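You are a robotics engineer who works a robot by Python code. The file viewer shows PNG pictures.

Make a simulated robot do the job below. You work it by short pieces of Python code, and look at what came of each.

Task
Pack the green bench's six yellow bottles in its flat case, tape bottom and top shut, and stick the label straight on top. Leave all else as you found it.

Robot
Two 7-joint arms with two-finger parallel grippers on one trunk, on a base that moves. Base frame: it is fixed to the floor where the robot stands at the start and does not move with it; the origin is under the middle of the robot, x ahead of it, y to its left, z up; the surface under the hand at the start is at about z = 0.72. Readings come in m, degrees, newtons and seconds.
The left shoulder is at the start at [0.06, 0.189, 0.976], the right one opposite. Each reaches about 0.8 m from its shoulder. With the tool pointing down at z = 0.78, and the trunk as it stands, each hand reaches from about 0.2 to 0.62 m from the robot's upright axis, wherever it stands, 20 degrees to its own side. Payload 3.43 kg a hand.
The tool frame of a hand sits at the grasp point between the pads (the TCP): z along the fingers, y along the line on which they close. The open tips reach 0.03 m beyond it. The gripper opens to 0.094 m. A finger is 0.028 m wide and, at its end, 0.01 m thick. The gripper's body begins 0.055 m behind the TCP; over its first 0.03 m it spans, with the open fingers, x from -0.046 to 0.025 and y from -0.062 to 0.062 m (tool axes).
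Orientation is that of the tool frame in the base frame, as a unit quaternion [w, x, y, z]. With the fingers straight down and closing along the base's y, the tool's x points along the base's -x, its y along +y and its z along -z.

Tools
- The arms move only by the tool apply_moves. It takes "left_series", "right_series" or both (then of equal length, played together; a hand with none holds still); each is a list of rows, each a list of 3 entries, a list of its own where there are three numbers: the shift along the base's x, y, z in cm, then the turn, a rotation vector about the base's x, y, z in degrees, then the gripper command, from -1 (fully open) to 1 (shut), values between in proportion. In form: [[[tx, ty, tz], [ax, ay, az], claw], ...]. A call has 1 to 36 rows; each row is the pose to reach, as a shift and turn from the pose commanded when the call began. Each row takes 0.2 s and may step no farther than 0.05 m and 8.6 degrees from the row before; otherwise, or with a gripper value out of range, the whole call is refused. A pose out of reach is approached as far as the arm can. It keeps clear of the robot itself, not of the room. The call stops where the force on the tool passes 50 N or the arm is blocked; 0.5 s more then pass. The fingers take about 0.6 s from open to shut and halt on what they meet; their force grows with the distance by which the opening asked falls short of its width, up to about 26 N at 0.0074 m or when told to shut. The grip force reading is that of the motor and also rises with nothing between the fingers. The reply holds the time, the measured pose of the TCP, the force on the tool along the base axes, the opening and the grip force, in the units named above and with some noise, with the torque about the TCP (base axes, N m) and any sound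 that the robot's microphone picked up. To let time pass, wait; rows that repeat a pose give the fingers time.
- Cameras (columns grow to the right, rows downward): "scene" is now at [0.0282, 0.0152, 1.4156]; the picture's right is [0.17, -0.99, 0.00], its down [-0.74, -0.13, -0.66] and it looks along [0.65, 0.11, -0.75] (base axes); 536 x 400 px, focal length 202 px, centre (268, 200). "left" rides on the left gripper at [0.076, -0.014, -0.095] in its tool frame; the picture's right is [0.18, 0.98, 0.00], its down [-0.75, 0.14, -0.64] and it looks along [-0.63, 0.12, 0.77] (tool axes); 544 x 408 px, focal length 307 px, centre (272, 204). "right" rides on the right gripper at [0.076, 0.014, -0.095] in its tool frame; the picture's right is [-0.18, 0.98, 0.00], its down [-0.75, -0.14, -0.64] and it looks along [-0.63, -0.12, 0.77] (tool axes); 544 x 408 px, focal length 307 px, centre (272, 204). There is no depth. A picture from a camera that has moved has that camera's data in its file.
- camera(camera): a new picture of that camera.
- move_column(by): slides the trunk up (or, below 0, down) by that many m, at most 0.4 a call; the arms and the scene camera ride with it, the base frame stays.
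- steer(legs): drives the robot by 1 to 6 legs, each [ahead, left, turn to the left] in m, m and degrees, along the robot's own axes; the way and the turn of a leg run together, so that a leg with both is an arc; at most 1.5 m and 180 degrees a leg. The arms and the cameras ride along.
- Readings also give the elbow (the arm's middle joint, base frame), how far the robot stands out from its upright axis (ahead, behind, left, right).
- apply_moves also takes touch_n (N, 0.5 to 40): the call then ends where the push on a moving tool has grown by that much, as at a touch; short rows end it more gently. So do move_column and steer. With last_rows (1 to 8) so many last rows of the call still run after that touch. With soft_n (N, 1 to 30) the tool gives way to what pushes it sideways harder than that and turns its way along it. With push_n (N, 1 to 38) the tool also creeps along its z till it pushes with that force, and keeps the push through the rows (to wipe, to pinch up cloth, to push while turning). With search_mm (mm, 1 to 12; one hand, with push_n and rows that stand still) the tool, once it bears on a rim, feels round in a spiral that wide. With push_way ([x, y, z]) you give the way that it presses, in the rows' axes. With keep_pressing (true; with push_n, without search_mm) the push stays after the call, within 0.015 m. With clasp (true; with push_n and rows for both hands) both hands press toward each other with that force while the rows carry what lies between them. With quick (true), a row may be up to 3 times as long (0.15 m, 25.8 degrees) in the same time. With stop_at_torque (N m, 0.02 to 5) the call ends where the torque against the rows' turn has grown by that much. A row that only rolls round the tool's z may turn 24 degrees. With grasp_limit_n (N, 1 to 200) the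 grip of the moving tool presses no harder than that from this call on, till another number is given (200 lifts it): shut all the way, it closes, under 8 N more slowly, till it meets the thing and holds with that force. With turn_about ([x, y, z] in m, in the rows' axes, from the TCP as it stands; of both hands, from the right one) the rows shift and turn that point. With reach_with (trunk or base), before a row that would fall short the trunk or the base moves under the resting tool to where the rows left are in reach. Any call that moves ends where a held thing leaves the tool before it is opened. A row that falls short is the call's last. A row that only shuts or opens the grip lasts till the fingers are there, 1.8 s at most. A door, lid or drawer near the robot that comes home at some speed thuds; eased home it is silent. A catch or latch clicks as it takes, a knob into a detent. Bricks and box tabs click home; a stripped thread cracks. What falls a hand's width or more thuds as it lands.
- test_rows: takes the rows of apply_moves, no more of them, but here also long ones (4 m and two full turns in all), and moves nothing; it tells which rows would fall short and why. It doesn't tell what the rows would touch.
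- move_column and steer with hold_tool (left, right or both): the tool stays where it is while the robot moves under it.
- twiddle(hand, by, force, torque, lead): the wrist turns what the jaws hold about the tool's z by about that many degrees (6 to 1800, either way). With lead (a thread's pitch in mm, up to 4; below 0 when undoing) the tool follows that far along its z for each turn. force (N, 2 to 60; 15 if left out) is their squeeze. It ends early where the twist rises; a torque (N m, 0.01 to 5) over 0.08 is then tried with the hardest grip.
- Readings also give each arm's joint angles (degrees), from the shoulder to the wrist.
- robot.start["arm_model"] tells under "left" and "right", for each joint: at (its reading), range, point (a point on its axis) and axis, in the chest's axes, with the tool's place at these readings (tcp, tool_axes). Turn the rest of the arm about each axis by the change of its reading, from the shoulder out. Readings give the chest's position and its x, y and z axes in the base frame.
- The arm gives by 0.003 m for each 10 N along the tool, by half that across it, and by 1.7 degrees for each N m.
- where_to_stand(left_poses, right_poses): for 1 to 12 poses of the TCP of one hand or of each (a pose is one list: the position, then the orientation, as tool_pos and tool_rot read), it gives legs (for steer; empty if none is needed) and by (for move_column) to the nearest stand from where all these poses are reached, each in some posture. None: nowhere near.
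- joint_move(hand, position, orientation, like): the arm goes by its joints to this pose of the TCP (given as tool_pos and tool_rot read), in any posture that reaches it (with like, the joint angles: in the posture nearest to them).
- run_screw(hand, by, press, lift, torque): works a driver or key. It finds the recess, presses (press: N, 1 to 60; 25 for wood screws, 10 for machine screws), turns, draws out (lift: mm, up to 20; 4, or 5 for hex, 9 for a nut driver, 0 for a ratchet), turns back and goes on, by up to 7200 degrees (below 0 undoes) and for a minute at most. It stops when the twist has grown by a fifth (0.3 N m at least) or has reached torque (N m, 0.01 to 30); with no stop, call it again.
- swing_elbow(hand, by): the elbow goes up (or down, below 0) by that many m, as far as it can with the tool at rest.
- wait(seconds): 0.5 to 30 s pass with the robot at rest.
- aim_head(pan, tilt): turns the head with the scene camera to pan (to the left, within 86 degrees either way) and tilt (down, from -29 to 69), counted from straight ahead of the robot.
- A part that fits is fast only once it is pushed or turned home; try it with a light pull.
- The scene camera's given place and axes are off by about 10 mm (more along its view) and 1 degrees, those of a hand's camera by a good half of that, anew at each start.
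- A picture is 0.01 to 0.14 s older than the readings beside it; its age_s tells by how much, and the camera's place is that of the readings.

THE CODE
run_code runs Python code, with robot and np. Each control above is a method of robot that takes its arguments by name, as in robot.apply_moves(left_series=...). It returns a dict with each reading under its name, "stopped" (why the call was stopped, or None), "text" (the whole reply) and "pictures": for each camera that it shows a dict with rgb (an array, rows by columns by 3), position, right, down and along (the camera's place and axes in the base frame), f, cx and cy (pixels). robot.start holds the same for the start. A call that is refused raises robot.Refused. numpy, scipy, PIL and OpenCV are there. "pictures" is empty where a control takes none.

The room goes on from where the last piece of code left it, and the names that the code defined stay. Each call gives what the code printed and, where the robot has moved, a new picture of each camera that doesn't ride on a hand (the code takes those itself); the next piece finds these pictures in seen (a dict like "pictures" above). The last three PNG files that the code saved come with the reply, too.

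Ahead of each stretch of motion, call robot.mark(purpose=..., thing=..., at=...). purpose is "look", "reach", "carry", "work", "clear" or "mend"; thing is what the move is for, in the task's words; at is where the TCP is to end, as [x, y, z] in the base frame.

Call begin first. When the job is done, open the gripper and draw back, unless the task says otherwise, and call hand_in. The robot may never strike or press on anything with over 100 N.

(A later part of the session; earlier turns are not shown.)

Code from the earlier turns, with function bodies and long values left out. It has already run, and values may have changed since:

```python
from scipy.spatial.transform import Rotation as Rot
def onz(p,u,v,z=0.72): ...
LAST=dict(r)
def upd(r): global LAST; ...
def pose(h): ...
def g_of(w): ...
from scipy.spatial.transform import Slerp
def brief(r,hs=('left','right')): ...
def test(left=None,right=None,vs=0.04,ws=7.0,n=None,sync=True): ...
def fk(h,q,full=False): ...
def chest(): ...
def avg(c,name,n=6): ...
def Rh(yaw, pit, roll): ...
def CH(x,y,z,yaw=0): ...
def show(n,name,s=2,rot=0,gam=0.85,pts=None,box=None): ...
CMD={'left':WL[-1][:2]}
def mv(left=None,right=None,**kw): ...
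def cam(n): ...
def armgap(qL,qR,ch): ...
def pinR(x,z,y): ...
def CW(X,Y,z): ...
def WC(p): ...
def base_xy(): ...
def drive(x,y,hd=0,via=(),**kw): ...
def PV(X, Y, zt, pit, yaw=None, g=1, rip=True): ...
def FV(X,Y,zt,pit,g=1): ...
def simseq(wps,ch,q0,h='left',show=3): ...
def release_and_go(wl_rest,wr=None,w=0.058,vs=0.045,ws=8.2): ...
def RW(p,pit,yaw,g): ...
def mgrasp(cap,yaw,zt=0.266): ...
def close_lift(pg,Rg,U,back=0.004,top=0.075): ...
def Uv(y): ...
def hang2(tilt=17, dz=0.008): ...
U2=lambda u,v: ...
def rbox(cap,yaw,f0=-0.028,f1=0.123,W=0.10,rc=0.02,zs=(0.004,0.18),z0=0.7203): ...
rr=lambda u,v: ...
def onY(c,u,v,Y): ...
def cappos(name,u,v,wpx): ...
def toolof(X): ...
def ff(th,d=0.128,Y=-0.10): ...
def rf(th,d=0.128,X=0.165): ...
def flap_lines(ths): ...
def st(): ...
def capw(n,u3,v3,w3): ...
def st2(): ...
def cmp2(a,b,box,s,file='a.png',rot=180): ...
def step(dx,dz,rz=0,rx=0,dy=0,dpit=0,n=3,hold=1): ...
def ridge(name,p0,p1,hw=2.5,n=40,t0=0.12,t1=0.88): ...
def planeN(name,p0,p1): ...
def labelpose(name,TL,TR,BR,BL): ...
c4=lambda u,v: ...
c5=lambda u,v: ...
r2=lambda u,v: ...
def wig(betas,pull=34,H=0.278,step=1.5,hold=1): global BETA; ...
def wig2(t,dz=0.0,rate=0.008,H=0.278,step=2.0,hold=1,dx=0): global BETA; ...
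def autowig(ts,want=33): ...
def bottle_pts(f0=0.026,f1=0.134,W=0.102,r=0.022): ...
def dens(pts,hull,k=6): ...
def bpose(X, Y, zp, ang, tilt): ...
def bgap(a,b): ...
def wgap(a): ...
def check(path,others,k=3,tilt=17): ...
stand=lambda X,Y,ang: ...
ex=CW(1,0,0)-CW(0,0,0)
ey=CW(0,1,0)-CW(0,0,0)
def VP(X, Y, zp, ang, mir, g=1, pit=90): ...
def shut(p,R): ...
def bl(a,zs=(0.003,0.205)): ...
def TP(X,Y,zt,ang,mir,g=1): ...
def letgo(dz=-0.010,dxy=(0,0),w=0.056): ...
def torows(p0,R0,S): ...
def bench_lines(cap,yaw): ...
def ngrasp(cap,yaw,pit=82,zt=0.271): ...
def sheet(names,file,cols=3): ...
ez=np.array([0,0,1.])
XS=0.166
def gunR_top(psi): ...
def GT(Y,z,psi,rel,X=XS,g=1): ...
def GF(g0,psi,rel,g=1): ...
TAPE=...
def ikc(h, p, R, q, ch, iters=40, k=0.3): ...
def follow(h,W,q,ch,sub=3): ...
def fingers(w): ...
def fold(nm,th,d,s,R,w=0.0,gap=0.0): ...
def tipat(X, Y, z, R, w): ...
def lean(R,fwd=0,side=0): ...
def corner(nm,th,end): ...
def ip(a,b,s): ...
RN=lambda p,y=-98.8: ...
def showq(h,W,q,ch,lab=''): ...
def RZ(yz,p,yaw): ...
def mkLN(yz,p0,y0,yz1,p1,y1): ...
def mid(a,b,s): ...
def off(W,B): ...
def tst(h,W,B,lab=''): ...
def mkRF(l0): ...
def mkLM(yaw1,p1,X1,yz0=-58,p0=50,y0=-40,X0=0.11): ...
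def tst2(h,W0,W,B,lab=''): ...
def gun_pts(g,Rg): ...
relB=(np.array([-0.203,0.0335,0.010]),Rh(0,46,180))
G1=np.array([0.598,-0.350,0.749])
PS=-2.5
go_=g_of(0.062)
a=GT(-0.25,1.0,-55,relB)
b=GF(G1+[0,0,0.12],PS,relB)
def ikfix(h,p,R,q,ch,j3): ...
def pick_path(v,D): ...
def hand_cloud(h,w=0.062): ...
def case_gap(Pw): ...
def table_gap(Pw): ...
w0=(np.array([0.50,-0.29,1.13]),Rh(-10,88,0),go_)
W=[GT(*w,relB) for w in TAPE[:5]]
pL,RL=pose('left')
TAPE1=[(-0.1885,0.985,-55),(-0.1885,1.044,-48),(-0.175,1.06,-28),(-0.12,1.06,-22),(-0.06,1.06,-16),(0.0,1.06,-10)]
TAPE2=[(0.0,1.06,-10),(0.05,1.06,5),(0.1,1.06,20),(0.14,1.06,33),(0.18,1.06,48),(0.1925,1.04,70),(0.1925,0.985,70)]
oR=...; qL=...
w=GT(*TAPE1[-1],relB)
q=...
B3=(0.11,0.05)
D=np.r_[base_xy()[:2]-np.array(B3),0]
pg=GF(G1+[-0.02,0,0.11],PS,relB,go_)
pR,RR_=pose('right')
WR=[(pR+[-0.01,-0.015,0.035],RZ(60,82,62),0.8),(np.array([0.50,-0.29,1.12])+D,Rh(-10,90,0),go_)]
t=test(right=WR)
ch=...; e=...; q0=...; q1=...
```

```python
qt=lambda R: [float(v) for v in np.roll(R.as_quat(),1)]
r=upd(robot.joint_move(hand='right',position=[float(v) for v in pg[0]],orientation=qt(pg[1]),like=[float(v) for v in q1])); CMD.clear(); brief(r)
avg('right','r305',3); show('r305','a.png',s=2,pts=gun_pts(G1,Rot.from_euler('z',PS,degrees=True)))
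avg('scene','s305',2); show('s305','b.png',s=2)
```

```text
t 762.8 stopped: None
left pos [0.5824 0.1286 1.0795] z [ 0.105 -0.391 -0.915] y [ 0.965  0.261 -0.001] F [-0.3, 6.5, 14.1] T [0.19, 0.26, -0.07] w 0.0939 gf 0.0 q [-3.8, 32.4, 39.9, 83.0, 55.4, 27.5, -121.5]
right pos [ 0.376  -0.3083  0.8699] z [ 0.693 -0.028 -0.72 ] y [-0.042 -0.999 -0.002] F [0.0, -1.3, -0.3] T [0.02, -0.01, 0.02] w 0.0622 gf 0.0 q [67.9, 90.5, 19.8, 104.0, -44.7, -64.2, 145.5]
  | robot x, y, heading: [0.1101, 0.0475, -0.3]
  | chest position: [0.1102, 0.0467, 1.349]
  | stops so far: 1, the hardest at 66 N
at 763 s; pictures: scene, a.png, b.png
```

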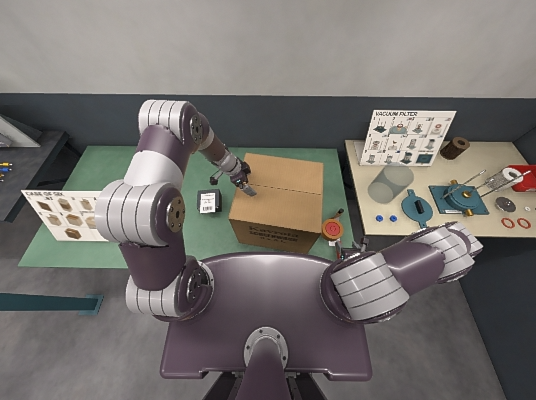

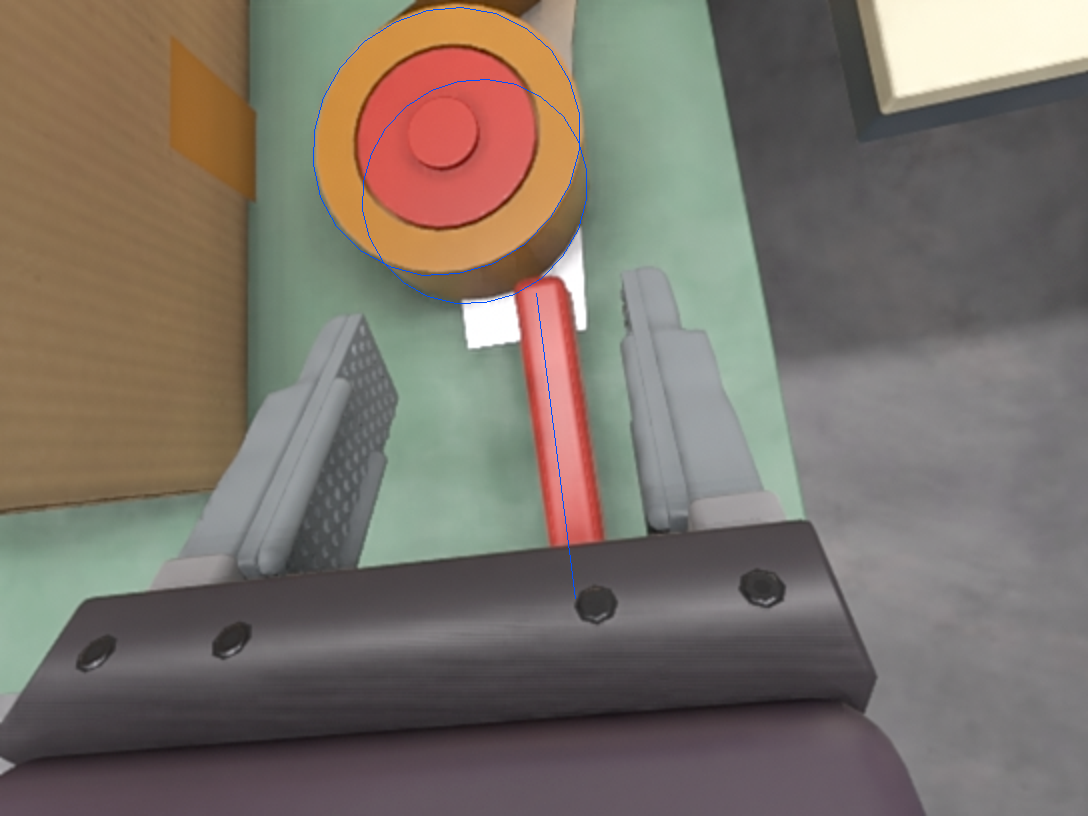

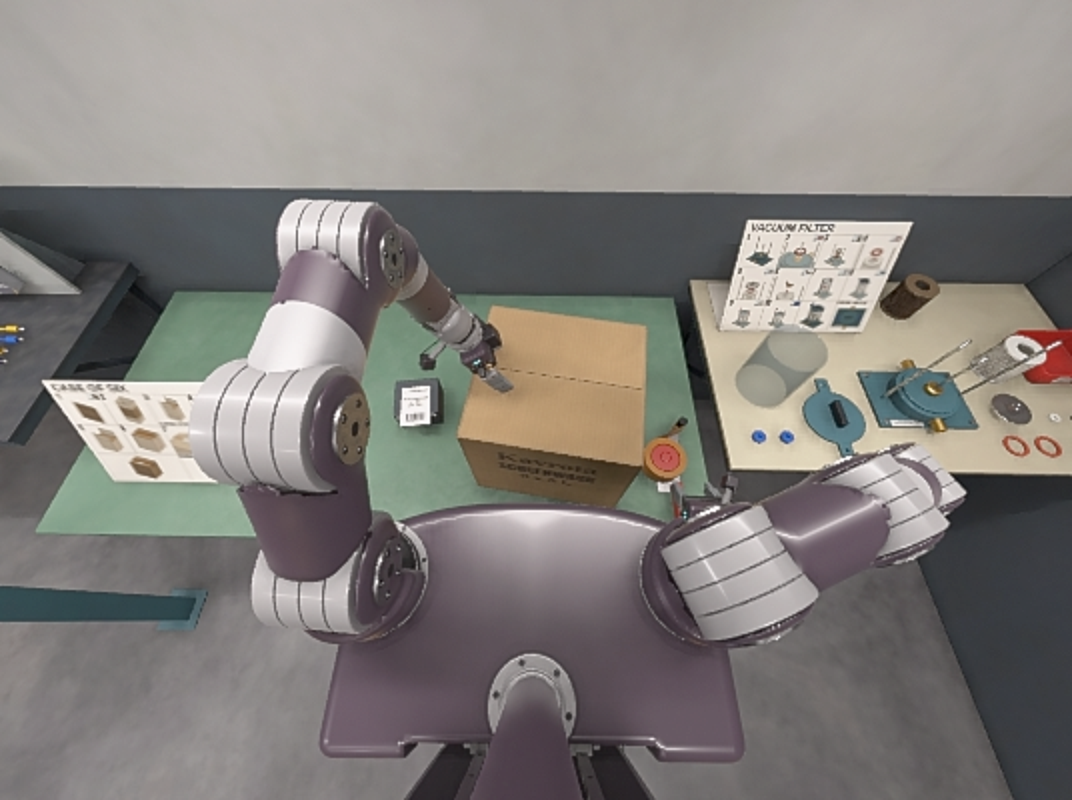

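```python
c=cam('r305'); h0=onz(c,540/2,279/2,0.7665); h1=onz(c,578/2,545/2,0.7665); rc=onz(c,447/2,137/2,0.773)
PS=np.degrees(np.arctan2(*(h0-h1)[[1,0]])); print(h0,h1,PS,rc)
Rg=Rot.from_euler('z',PS,degrees=True); G1a=rc-Rg.apply([-0.106,0.06,0.024]); print(G1a, Rg.inv().apply(h0-G1a),Rg.inv().apply(h1-G1a))
G1=G1a+Rg.apply([0,Rg.inv().apply((h0+h1)/2-G1a)[1]-0.0335,0])
wg=GF(G1,PS,relB,g_of(0.05)); print(wg[0])
W=[(wg[0]+[-0.008,0,0.04],wg[1],g_of(0.052)),wg]
t=test(right=W)
if 'every row' in t['text']:
    r=mv(right=W[:1],vs=0.025,quiet=True)
    r=mv(right=W[1:],vs=0.012,touch_n=5,quiet=True); brief(r,['right'])
    avg('right','r306',3); show('r306','a.png',s=2,pts=gun_pts(G1,Rg))
```

```text
[ 0.4342 -0.3133  0.7665] [ 0.3312 -0.3102  0.7665] -1.7069674631455893 [ 0.4955 -0.2874  0.773 ]
[ 0.5996 -0.3505  0.749 ] [-0.1664  0.0323  0.0175] [-0.2695  0.0323  0.0175]
[ 0.3977 -0.3122  0.759 ]
3 rows: every row is in reach
t 765.9 stopped: None
right pos [ 0.3989 -0.3113  0.7591] z [ 0.697 -0.026 -0.717] y [-0.034 -0.999  0.004] F [-1.1, 1.0, 0.9] T [0.0, 0.01, 0.03] w 0.0508 gf 0.2 q [62.2, 112.5, 12.7, 77.2, -45.7, -57.9, 156.8]
  | right joints allow a turn about the tool's z of: [10.0, -340.0]
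  | robot x, y, heading: [0.1101, 0.0475, -0.3]
  | chest position: [0.1103, 0.0468, 1.349]
  | stops so far: 1, the hardest at 66 N
at 766 s; pictures: scene, a.png
```

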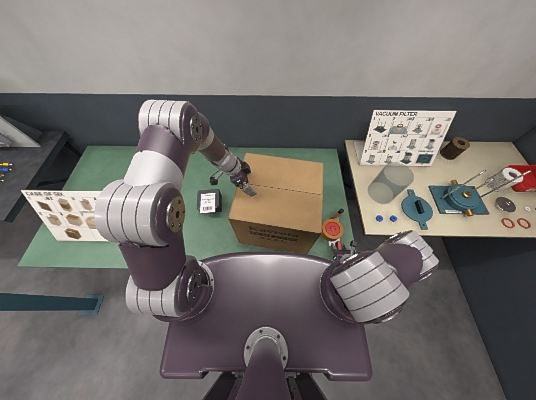

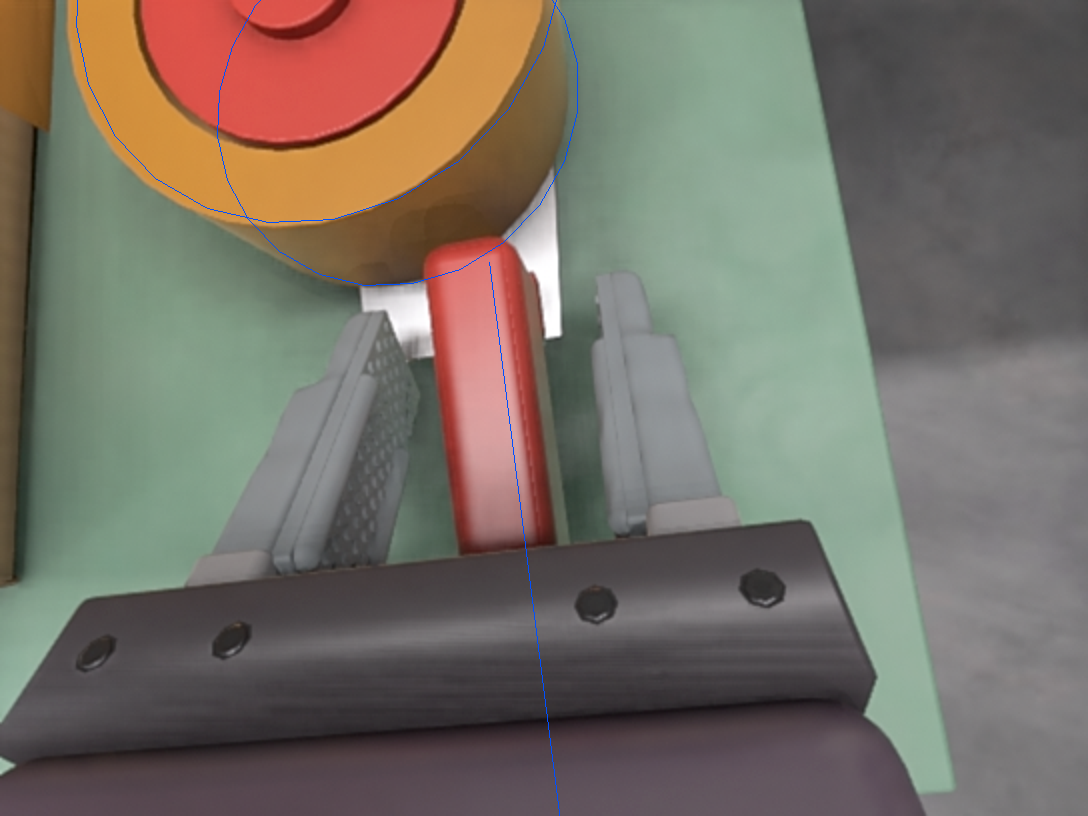

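```python
wg=(wg[0],wg[1],1)
r=mv(right=[(wg[0],wg[1],g_of(0.03)),wg],n=2,hold=2,quiet=True); brief(r,['right'])
p,R=pose('right'); Rg=Rot.from_euler('z',PS,degrees=True)
relB=(Rg.inv().apply(p-G1),Rg.inv()*R); print(relB[0],(relB[1]*Rh(0,46,180).inv()).as_rotvec(degrees=True))
avg('right','r307',3)
robot.mark(purpose='carry',thing='tape gun',at=list(GT(-0.1885,0.985,-55,relB)[0].round(3)))
r=mv(right=[(wg[0]+[0,0,0.06],wg[1],1)],vs=0.012,hold=1,quiet=True); brief(r,['right'])
def gunnow():
    p,R=pose('right'); Rg=R*relB[1].inv(); return p-Rg.apply(relB[0]),Rg
avg('right','r308',3); show('r308','a.png',s=2,pts=gun_pts(*gunnow())); show('r307','b.png',s=2,pts=gun_pts(G1,Rg))
```

```text
t 767.4 stopped: None
right pos [ 0.3989 -0.3124  0.7576] z [ 0.697 -0.024 -0.717] y [-0.031 -1.     0.002] F [1.1, 0.8, 1.4] T [0.0, -0.01, 0.07] w 0.0262 gf 26.5 q [62.6, 112.5, 12.7, 77.1, -46.1, -57.7, 156.7]
  | right joints allow a turn about the tool's z of: [10.0, -340.0]
  | robot x, y, heading: [0.1101, 0.0475, -0.3]
  | chest position: [0.1102, 0.0469, 1.349]
  | stops so far: 1, the hardest at 66 N
[-0.2018  0.0333  0.0086] [-0.1398 -0.2011 -0.0819]
t 768.7 stopped: None
right pos [ 0.3981 -0.3124  0.8191] z [ 0.688 -0.028 -0.725] y [-0.035 -0.999  0.006] F [0.7, -0.4, -4.8] T [-0.05, 0.32, 0.01] w 0.0262 gf 26.1 q [62.0, 98.9, 17.7, 91.5, -42.7, -61.6, 151.9]
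  | right joints allow a turn about the tool's z of: [20.0, -330.0]
  | robot x, y, heading: [0.1101, 0.0475, -0.3]
  | chest position: [0.1105, 0.0466, 1.3489]
  | stops so far: 1, the hardest at 66 N
at 769 s; pictures: scene, a.png, b.png
```

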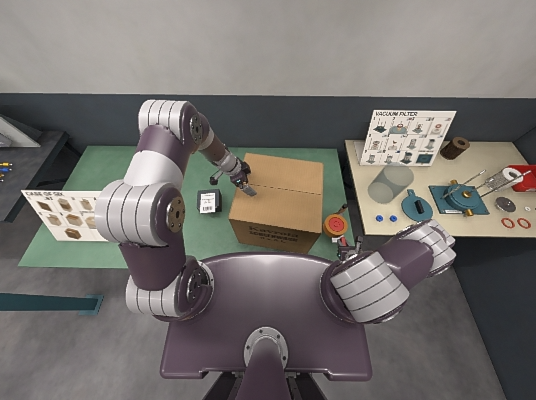

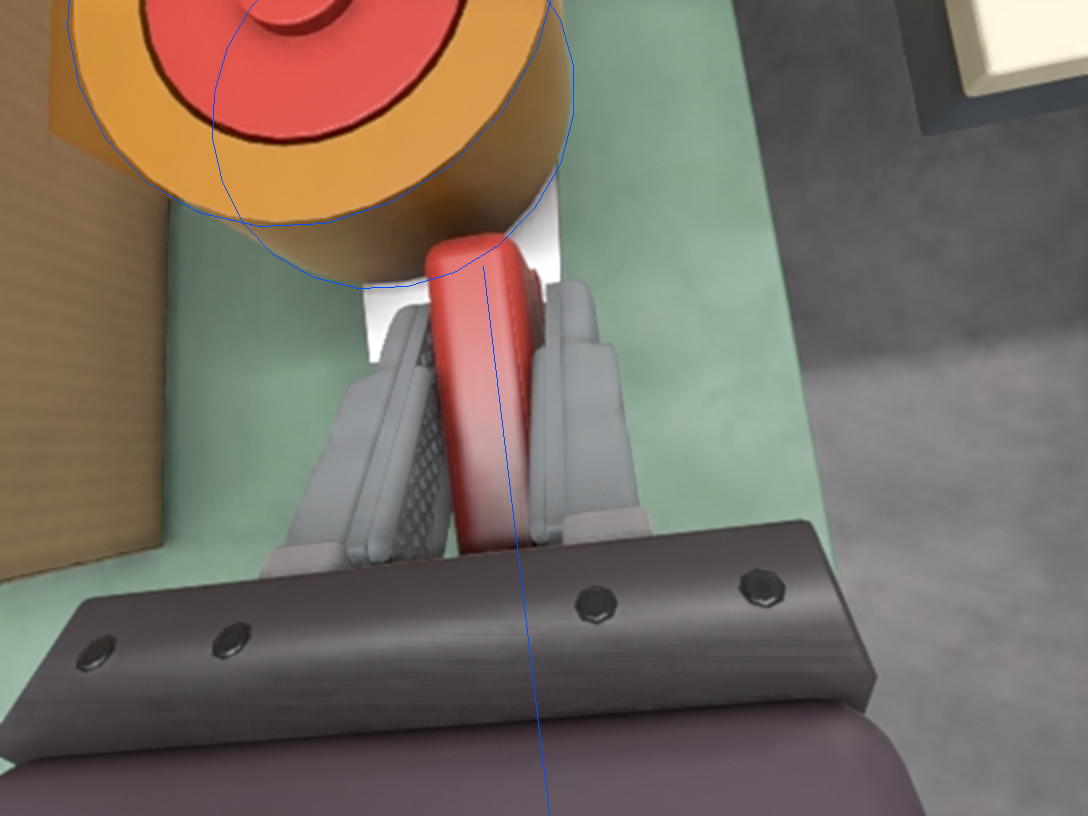

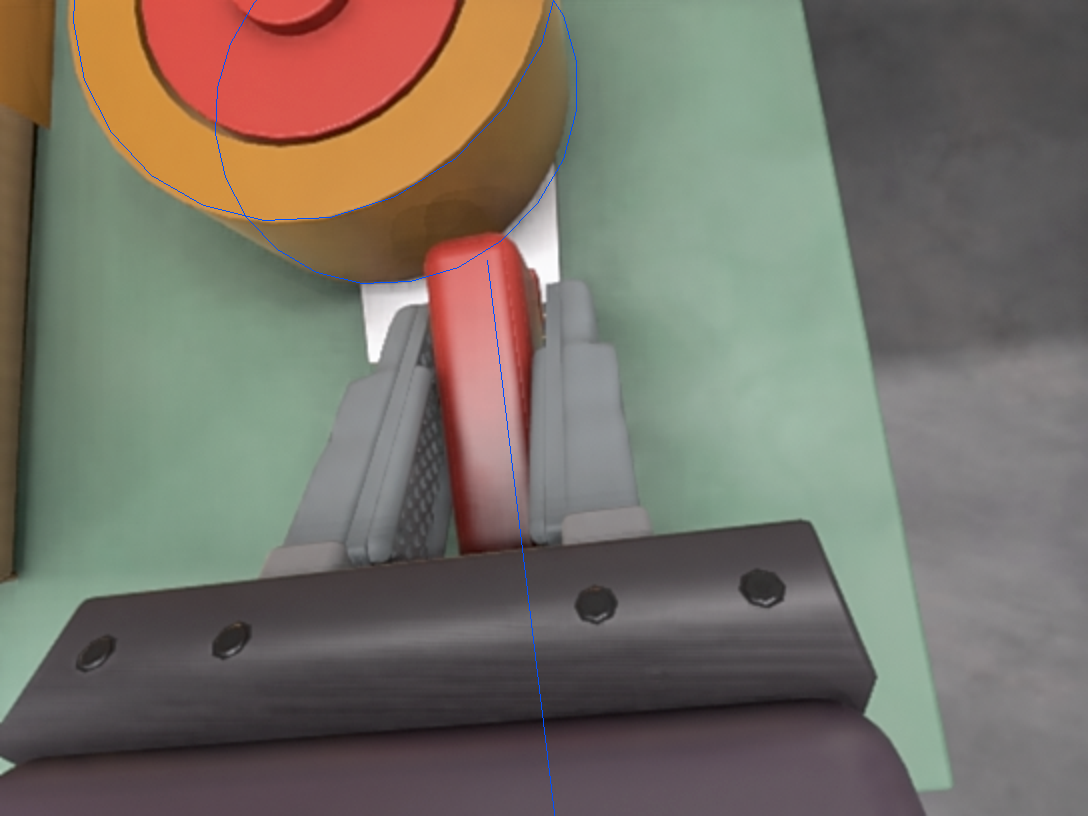

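```python
r=upd(robot.move_column(by=0.066,hold_tool='left')); CMD.clear(); st2(); print(chest()[0],LAST['left_joint angles'])
def GP(g,Rg,grip=1): return (np.array(g)+Rg.apply(relB[0]),Rg*relB[1],grip)
GC=np.array([[-0.106+0.054*np.cos(a),0.06+0.054*np.sin(a),zz] for a in np.radians(np.arange(0,360,20)) for zz in (-0.029,0.03)]+[[0.012*np.cos(a),0.012*np.sin(a),zz] for a in np.radians(np.arange(0,360,30)) for zz in (-0.029,0.026)]+[[-0.292,0.0335+b,zz] for b in (-0.013,0.013) for zz in (-0.018,0.018)]+[[-0.182,y,-0.027] for y in (0.02,0.075)])
def gpath(g0,R0,g1,R1,S):
    sl=Slerp([0,1],Rot.concatenate([R0,R1])); return [(np.array(g0)*(1-s)+np.array(g1)*s,sl(s)) for s in S]
def gcheck(GS):
    for g,Rg in GS:
        w=GP(g,Rg); Pg=g+Rg.apply(GC); Ph=w[0]+w[1].apply(hand_cloud('right',0.026))
        print(WC(g).round(3),'gun: case %.3f table %.3f zmin %.3f | hand: case %.3f table %.3f'%(case_gap(Pg),table_gap(Pg),Pg[:,2].min(),case_gap(Ph),table_gap(Ph)))
g0,R0_=gunnow()
GS=gpath(g0,R0_,CW(XS,-0.255,0.985),gunR_top(-55),[0.2,0.4,0.6,0.8,1.0])+[(CW(XS,-0.205,0.985),gunR_top(-55))]
gcheck(GS)
WA=[GP(*a) for a in GS]
TAPE1=[(-0.1885,0.985,-55),(-0.1885,1.044,-48),(-0.175,1.06,-28),(-0.12,1.06,-22),(-0.06,1.06,-16),(0.0,1.06,-10)]
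t=test(right=WA+[GT(*w,relB) for w in TAPE1])
```

```text
t 771.8 None TCP [0.161  0.132  1.0795] F [-2.1  6.6 15.1] T [0.19, 0.25, -0.15] w 0.0939 0.1
   right [ 0.0474 -0.331   0.8759] F [-0.4  1.1 -3.6] w 0.0262
[0.112  0.0468 1.3916] [-3.8, 39.1, 41.2, 78.8, 61.8, 25.6, -128.7]
[ 0.235 -0.323  0.89 ] gun: case 0.080 table 0.084 zmin 0.814 | hand: case 0.144 table 0.089
[ 0.217 -0.306  0.914] gun: case 0.107 table 0.074 zmin 0.811 | hand: case 0.178 table 0.081
[ 0.2   -0.289  0.938] gun: case 0.090 table 0.063 zmin 0.834 | hand: case 0.210 table 0.099
[ 0.183 -0.272  0.961] gun: case 0.077 table 0.093 zmin 0.881 | hand: case 0.228 table 0.165
[ 0.166 -0.255  0.985] gun: case 0.066 table 0.155 zmin 0.943 | hand: case 0.225 table 0.239
[ 0.166 -0.205  0.985] gun: case 0.016 table 0.172 zmin 0.943 | hand: case 0.176 table 0.238
33 rows: every row is in reach
at 772 s; pictures: scene
```

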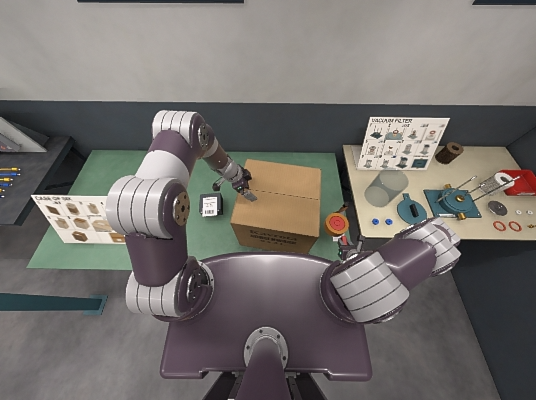

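```python
r=mv(right=WA,vs=0.025,ws=6,hold=1,quiet=True); st2(); print(chest()[0],LAST['right_joint angles'],LAST['right_wrist_torque'])
g,Rg=gunnow(); print(WC(g).round(4),(Rg*gunR_top(-55).inv()).as_rotvec(degrees=True).round(1))
avg('right','r309',3); show('r309','a.png',s=2,pts=gun_pts(g,Rg)); avg('scene','s309',4); show('s309','b.png',s=7,box=(280,140,400,250),pts=gun_pts(g,Rg)+[[CW(0.166,-0.1765,1.045),CW(0.166,-0.1765,0.985)]]); show('s309','c.png',s=7,box=(280,140,400,250))
```

```text
t 778.0 None TCP [0.162  0.1321 1.0784] F [-2.8  6.8 12.9] T [0.21, 0.22, -0.15] w 0.094 0.1
   right [ 0.1575 -0.3878  1.0741] F [-0.3  0.3 -4.5] w 0.0262
[0.1124 0.0466 1.3916] [63.6, 70.8, 15.0, 87.9, -96.2, -67.0, 69.9] [-0.22, 0.1, 0.02]
[ 0.1665 -0.2039  0.9847] [-0.3  0.  -0.1]
at 778 s; pictures: scene, a.png, b.png, c.png
```

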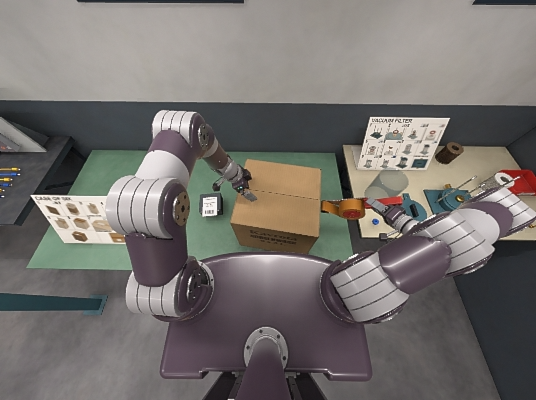

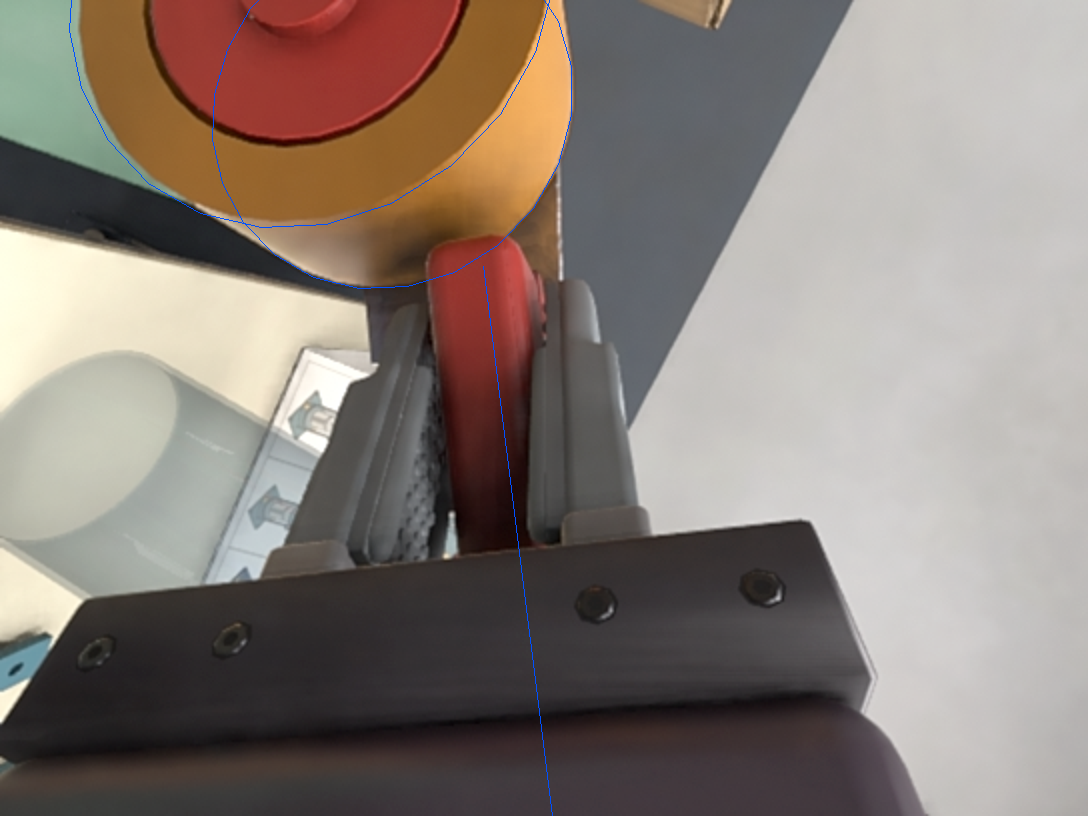

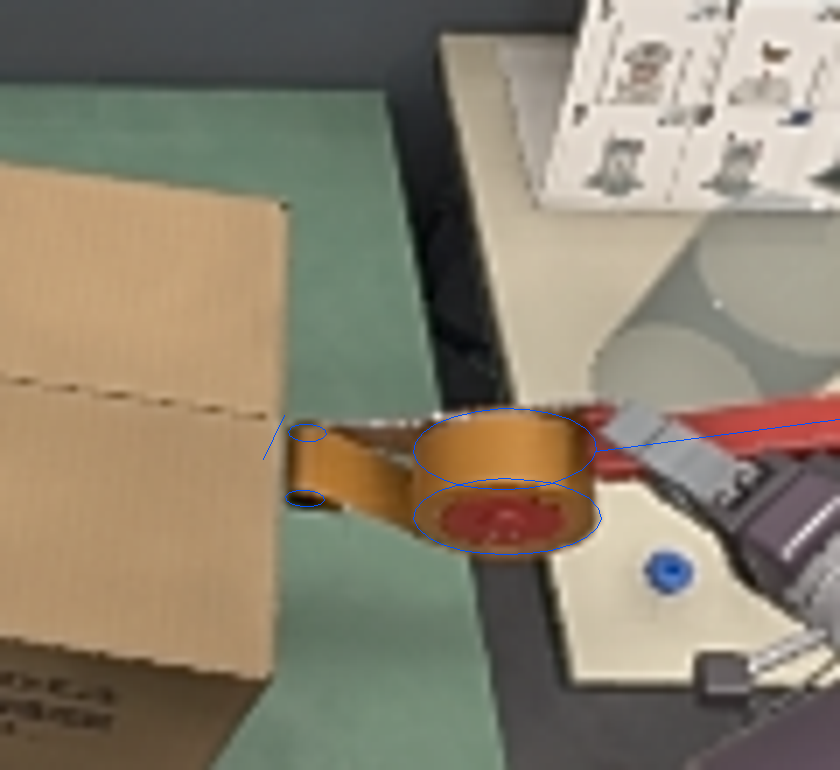

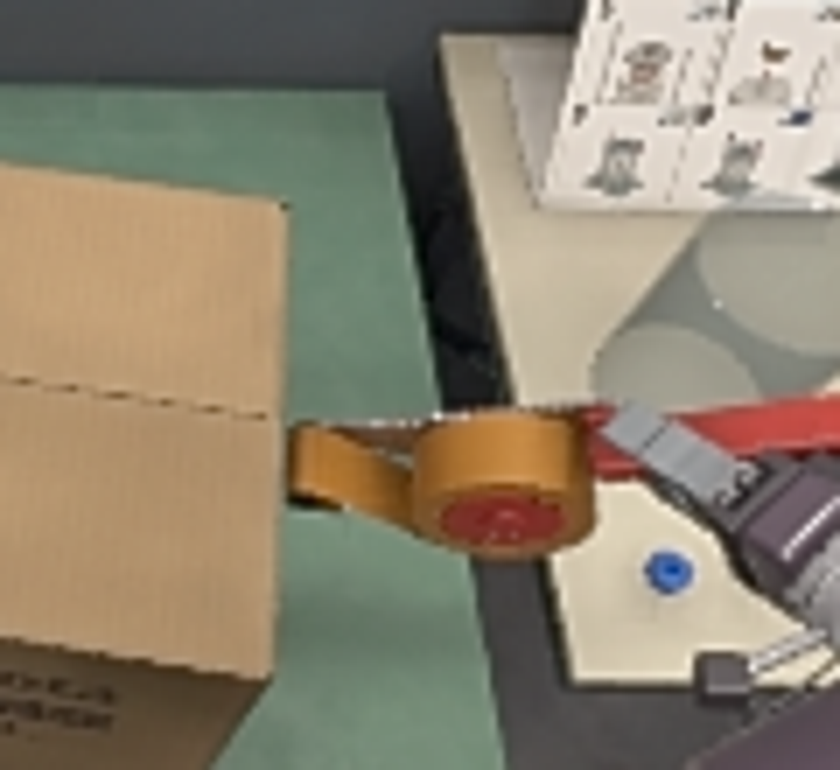

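```python
def gst(r=None):
    r=LAST if r is None else r
    g,Rg=gunnow(); a=Rg.apply([1,0,0]); F=np.array(r['right_ft_force']); T=np.array(r['right_wrist_torque']); FL_=np.array(r['left_ft_force'])
    print('t',r['t'],r['stopped'],'roller',WC(g).round(4),'psi %.1f'%np.degrees(np.arctan2(-a@ey,-a[2])),'F',np.round([F@ex,F@ey,F[2]],1),'T',np.round([T@ex,T@ey,T[2]],2),'w',r['right_gripper_width'],'| left Fz',FL_[2],r['right_joint angles'])
    for l in r['text'].split('\n'):
        if not l.startswith(('t:','left','right','trunk travel','stands out','chest','head pan','robot x','stops so')): print('  |',l)
robot.mark(purpose='work',thing='tape gun along the top seam',at=list(GT(0.1925,0.985,70,relB)[0].round(3)))
r=mv(right=[GT(-0.175,0.985,-55,relB)],vs=0.004,touch_n=4,quiet=True); gst()
if r['stopped']:
    g,Rg=gunnow(); Y0=WC(g)[1]
    r=mv(right=[GT(Y0,0.986,-55,relB)],n=2,push_n=8,push_way=list(ey),quiet=True); gst(); CMD.pop('right',None)
    g,Rg=gunnow(); Y0=WC(g)[1]
    r=mv(right=[GT(Y0,1.041,-52,relB)],vs=0.007,push_n=8,push_way=list(ey),quiet=True); gst(); CMD.pop('right',None)
avg('scene','s310',4); show('s310','a.png',s=7,box=(280,140,400,250)); avg('right','r310',2); show('r310','b.png',s=2,pts=gun_pts(*gunnow()))
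```

```text
t 779.9 stopped in row 7 (right hand): the force on the tool changed by as much as was asked; the commanded pose now lies on the row's line, as far along as the tool got roller [ 0.1664 -0.1898  0.9829] psi -54.7 F [-0.  -1.9 -4.2] T [-0.28  0.09  0.05] w 0.0262 | left Fz 12.9 [62.2, 69.6, 16.6, 90.0, -93.6, -66.7, 67.1]
  | heard: rip
  | stopped in row 7 (right hand): the force on the tool changed by as much as was asked; the commanded pose now lies on the row's line, as far along as the tool got
t 780.8 None roller [ 0.1648 -0.1884  0.9844] psi -54.3 F [-0.6 -6.6 -3.8] T [-0.76  0.05 -0.01] w 0.0262 | left Fz 15.0 [61.9, 68.5, 16.9, 91.1, -93.1, -66.0, 66.6]
t 783.3 None roller [ 0.165  -0.1883  1.0416] psi -51.9 F [ 0.8 -5.5 -3.5] T [-0.87  0.04 -0.01] w 0.0267 | left Fz 14.6 [61.1, 55.9, 17.5, 101.1, -92.8, -65.0, 66.4]
  | heard: rip
at 783 s; pictures: scene, a.png, b.png
```

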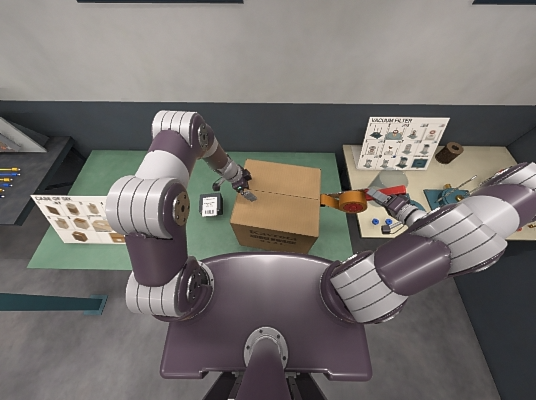

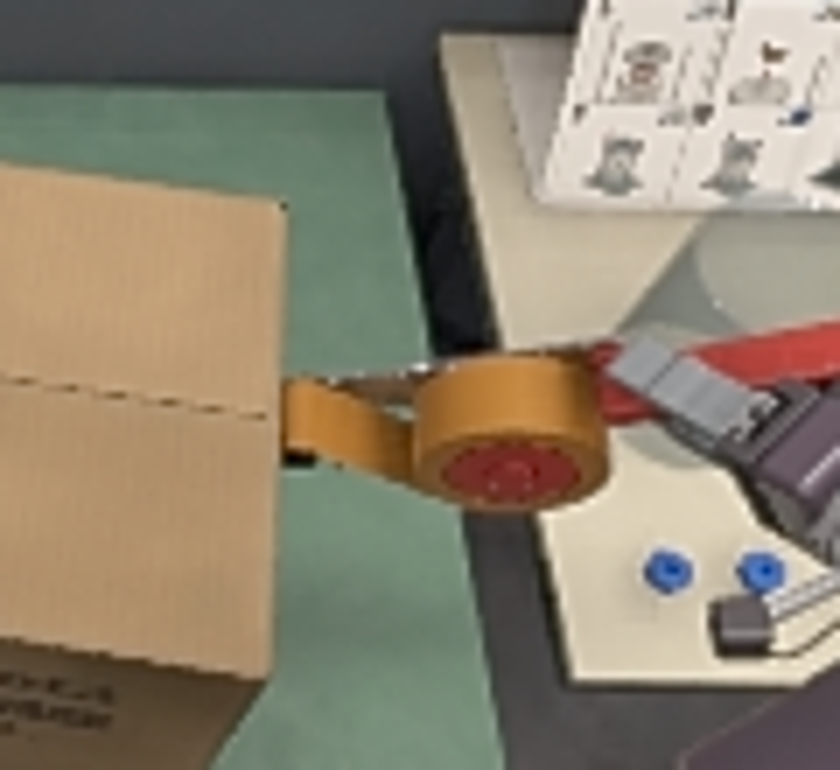

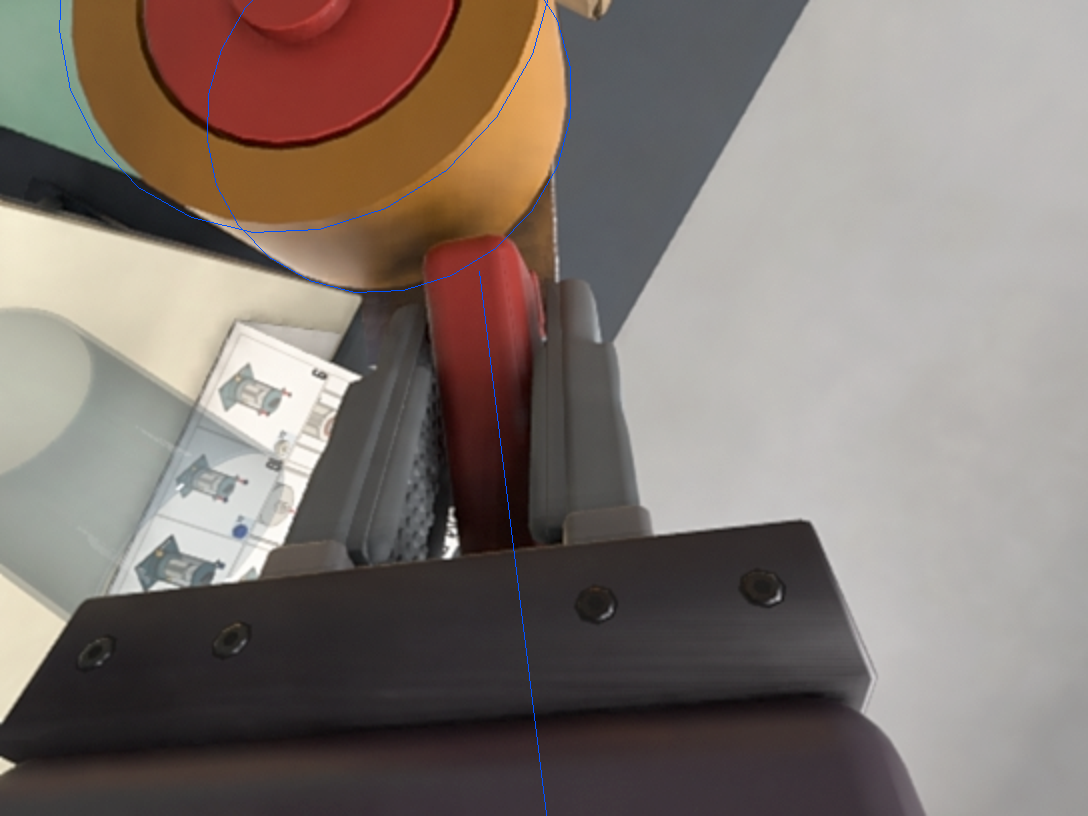

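```python
pw=list((ey-ez)/np.sqrt(2))
W=[GT(-0.187,1.049,-46,relB),GT(-0.1825,1.054,-38,relB),GT(-0.175,1.057,-30,relB)]
r=mv(right=W,vs=0.012,ws=3,push_n=8,push_way=pw,quiet=True); gst(); CMD.pop('right',None)
avg('scene','s311',4); show('s311','a.png',s=7,box=(280,140,400,250),pts=gun_pts(*gunnow()))
```

```text
t 785.6 None roller [ 0.1668 -0.1708  1.05  ] psi -29.1 F [ 0.8 -5.9 -4.7] T [-1.26 -0.02  0.  ] w 0.03 | left Fz 15.9 [46.6, 27.9, 24.3, 124.1, -65.7, -51.1, 42.0]
at 786 s; pictures: scene, a.png
```

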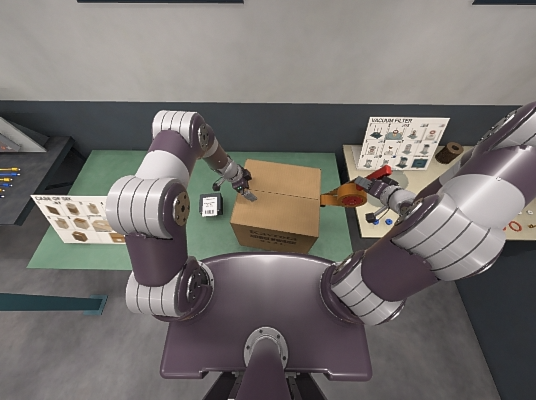

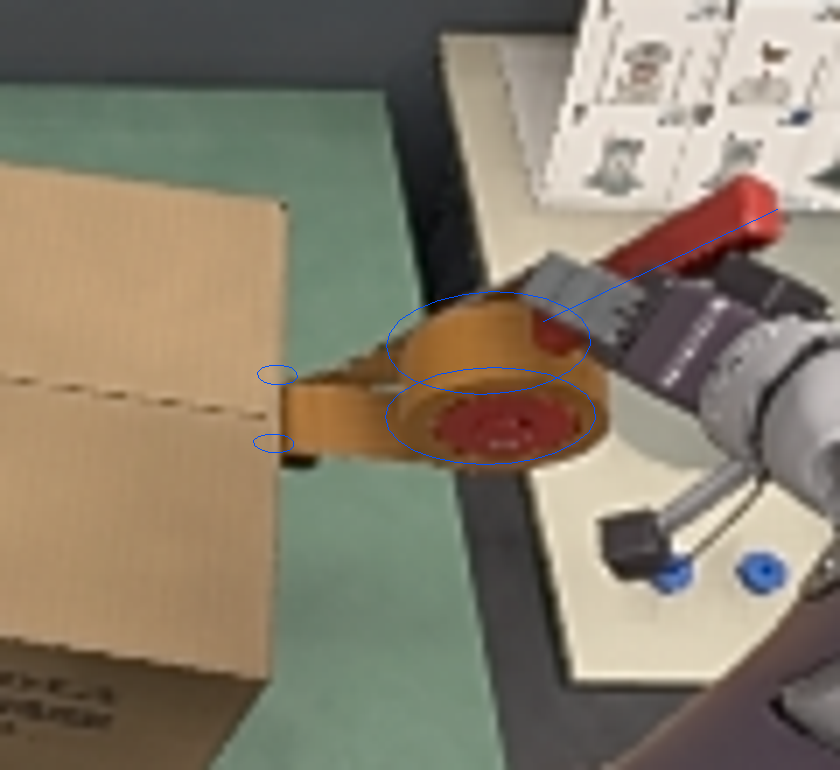

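```python
robot.mark(purpose='mend',thing='tape gun at the right edge',at=list(GT(-0.174,1.0585,-28,relB)[0].round(3)))
r=mv(right=[GT(-0.178,1.055,-29,relB),GT(-0.176,1.0585,-28,relB)],n=5,hold=1,quiet=True); gst()
avg('scene','s312',4); show('s312','a.png',s=7,box=(280,140,400,250),pts=gun_pts(*gunnow())); avg('right','r312',2); show('r312','b.png',s=2,pts=gun_pts(*gunnow()))
```

```text
t 787.2 None roller [ 0.1662 -0.1722  1.0609] psi -29.5 F [-0.8 -6.  -0.5] T [-0.59  0.01 -0.02] w 0.0289 | left Fz 15.0 [47.0, 26.6, 22.6, 124.8, -68.6, -50.1, 45.3]
  | heard: rip
at 787 s; pictures: scene, a.png, b.png
```

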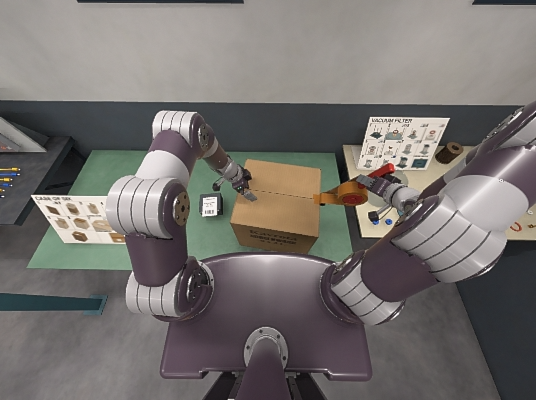

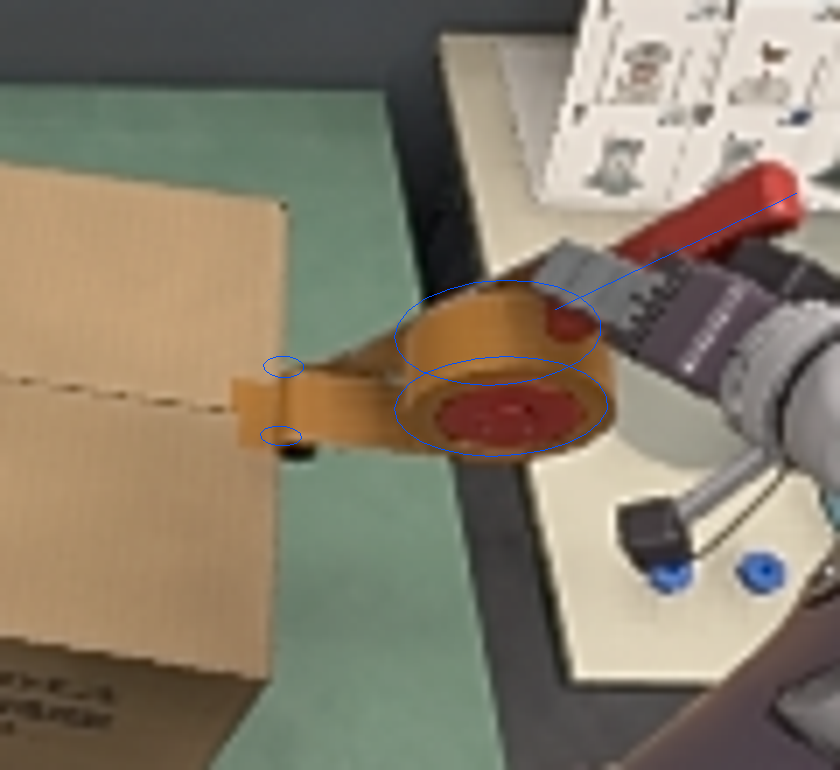

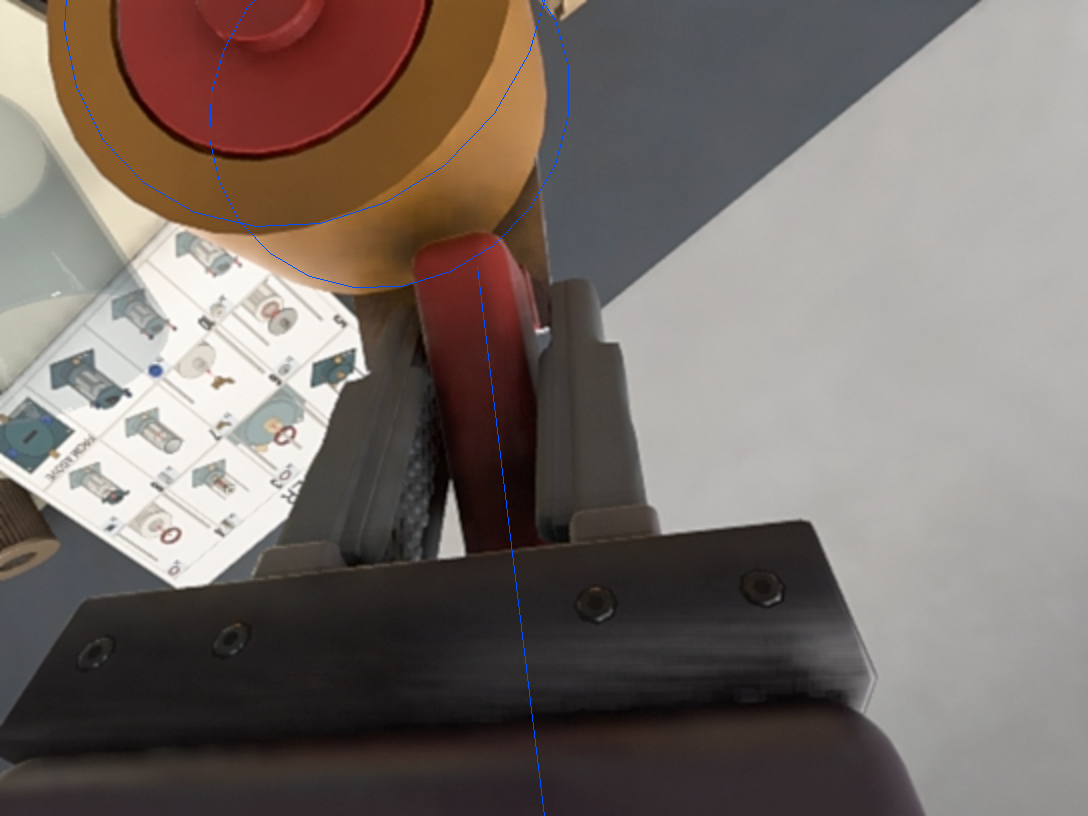

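```python
r=mv(right=[GT(-0.174,1.065,-27,relB),GT(-0.166,1.066,-23,relB),GT(-0.158,1.064,-19,relB)],n=6,quiet=True); gst()
robot.mark(purpose='work',thing='tape gun along the top seam',at=list(GT(0.1925,0.985,70,relB)[0].round(3)))
avg('scene','s313',4); show('s313','a.png',s=7,box=(280,140,400,250),pts=gun_pts(*gunnow())); avg('right','r313',2); show('r313','b.png',s=2,pts=gun_pts(*gunnow())); avg('left','l313',2); show('l313','c.png',s=2,rot=180)
```

```text
t 788.9 None roller [ 0.1657 -0.1487  1.0663] psi -21.0 F [ 0.2  0.2 -4. ] T [-0.03  0.05 -0.01] w 0.0265 | left Fz 15.2 [34.7, 15.7, 25.7, 131.7, -50.6, -44.9, 35.2]
at 789 s; pictures: scene, a.png, b.png, c.png
```

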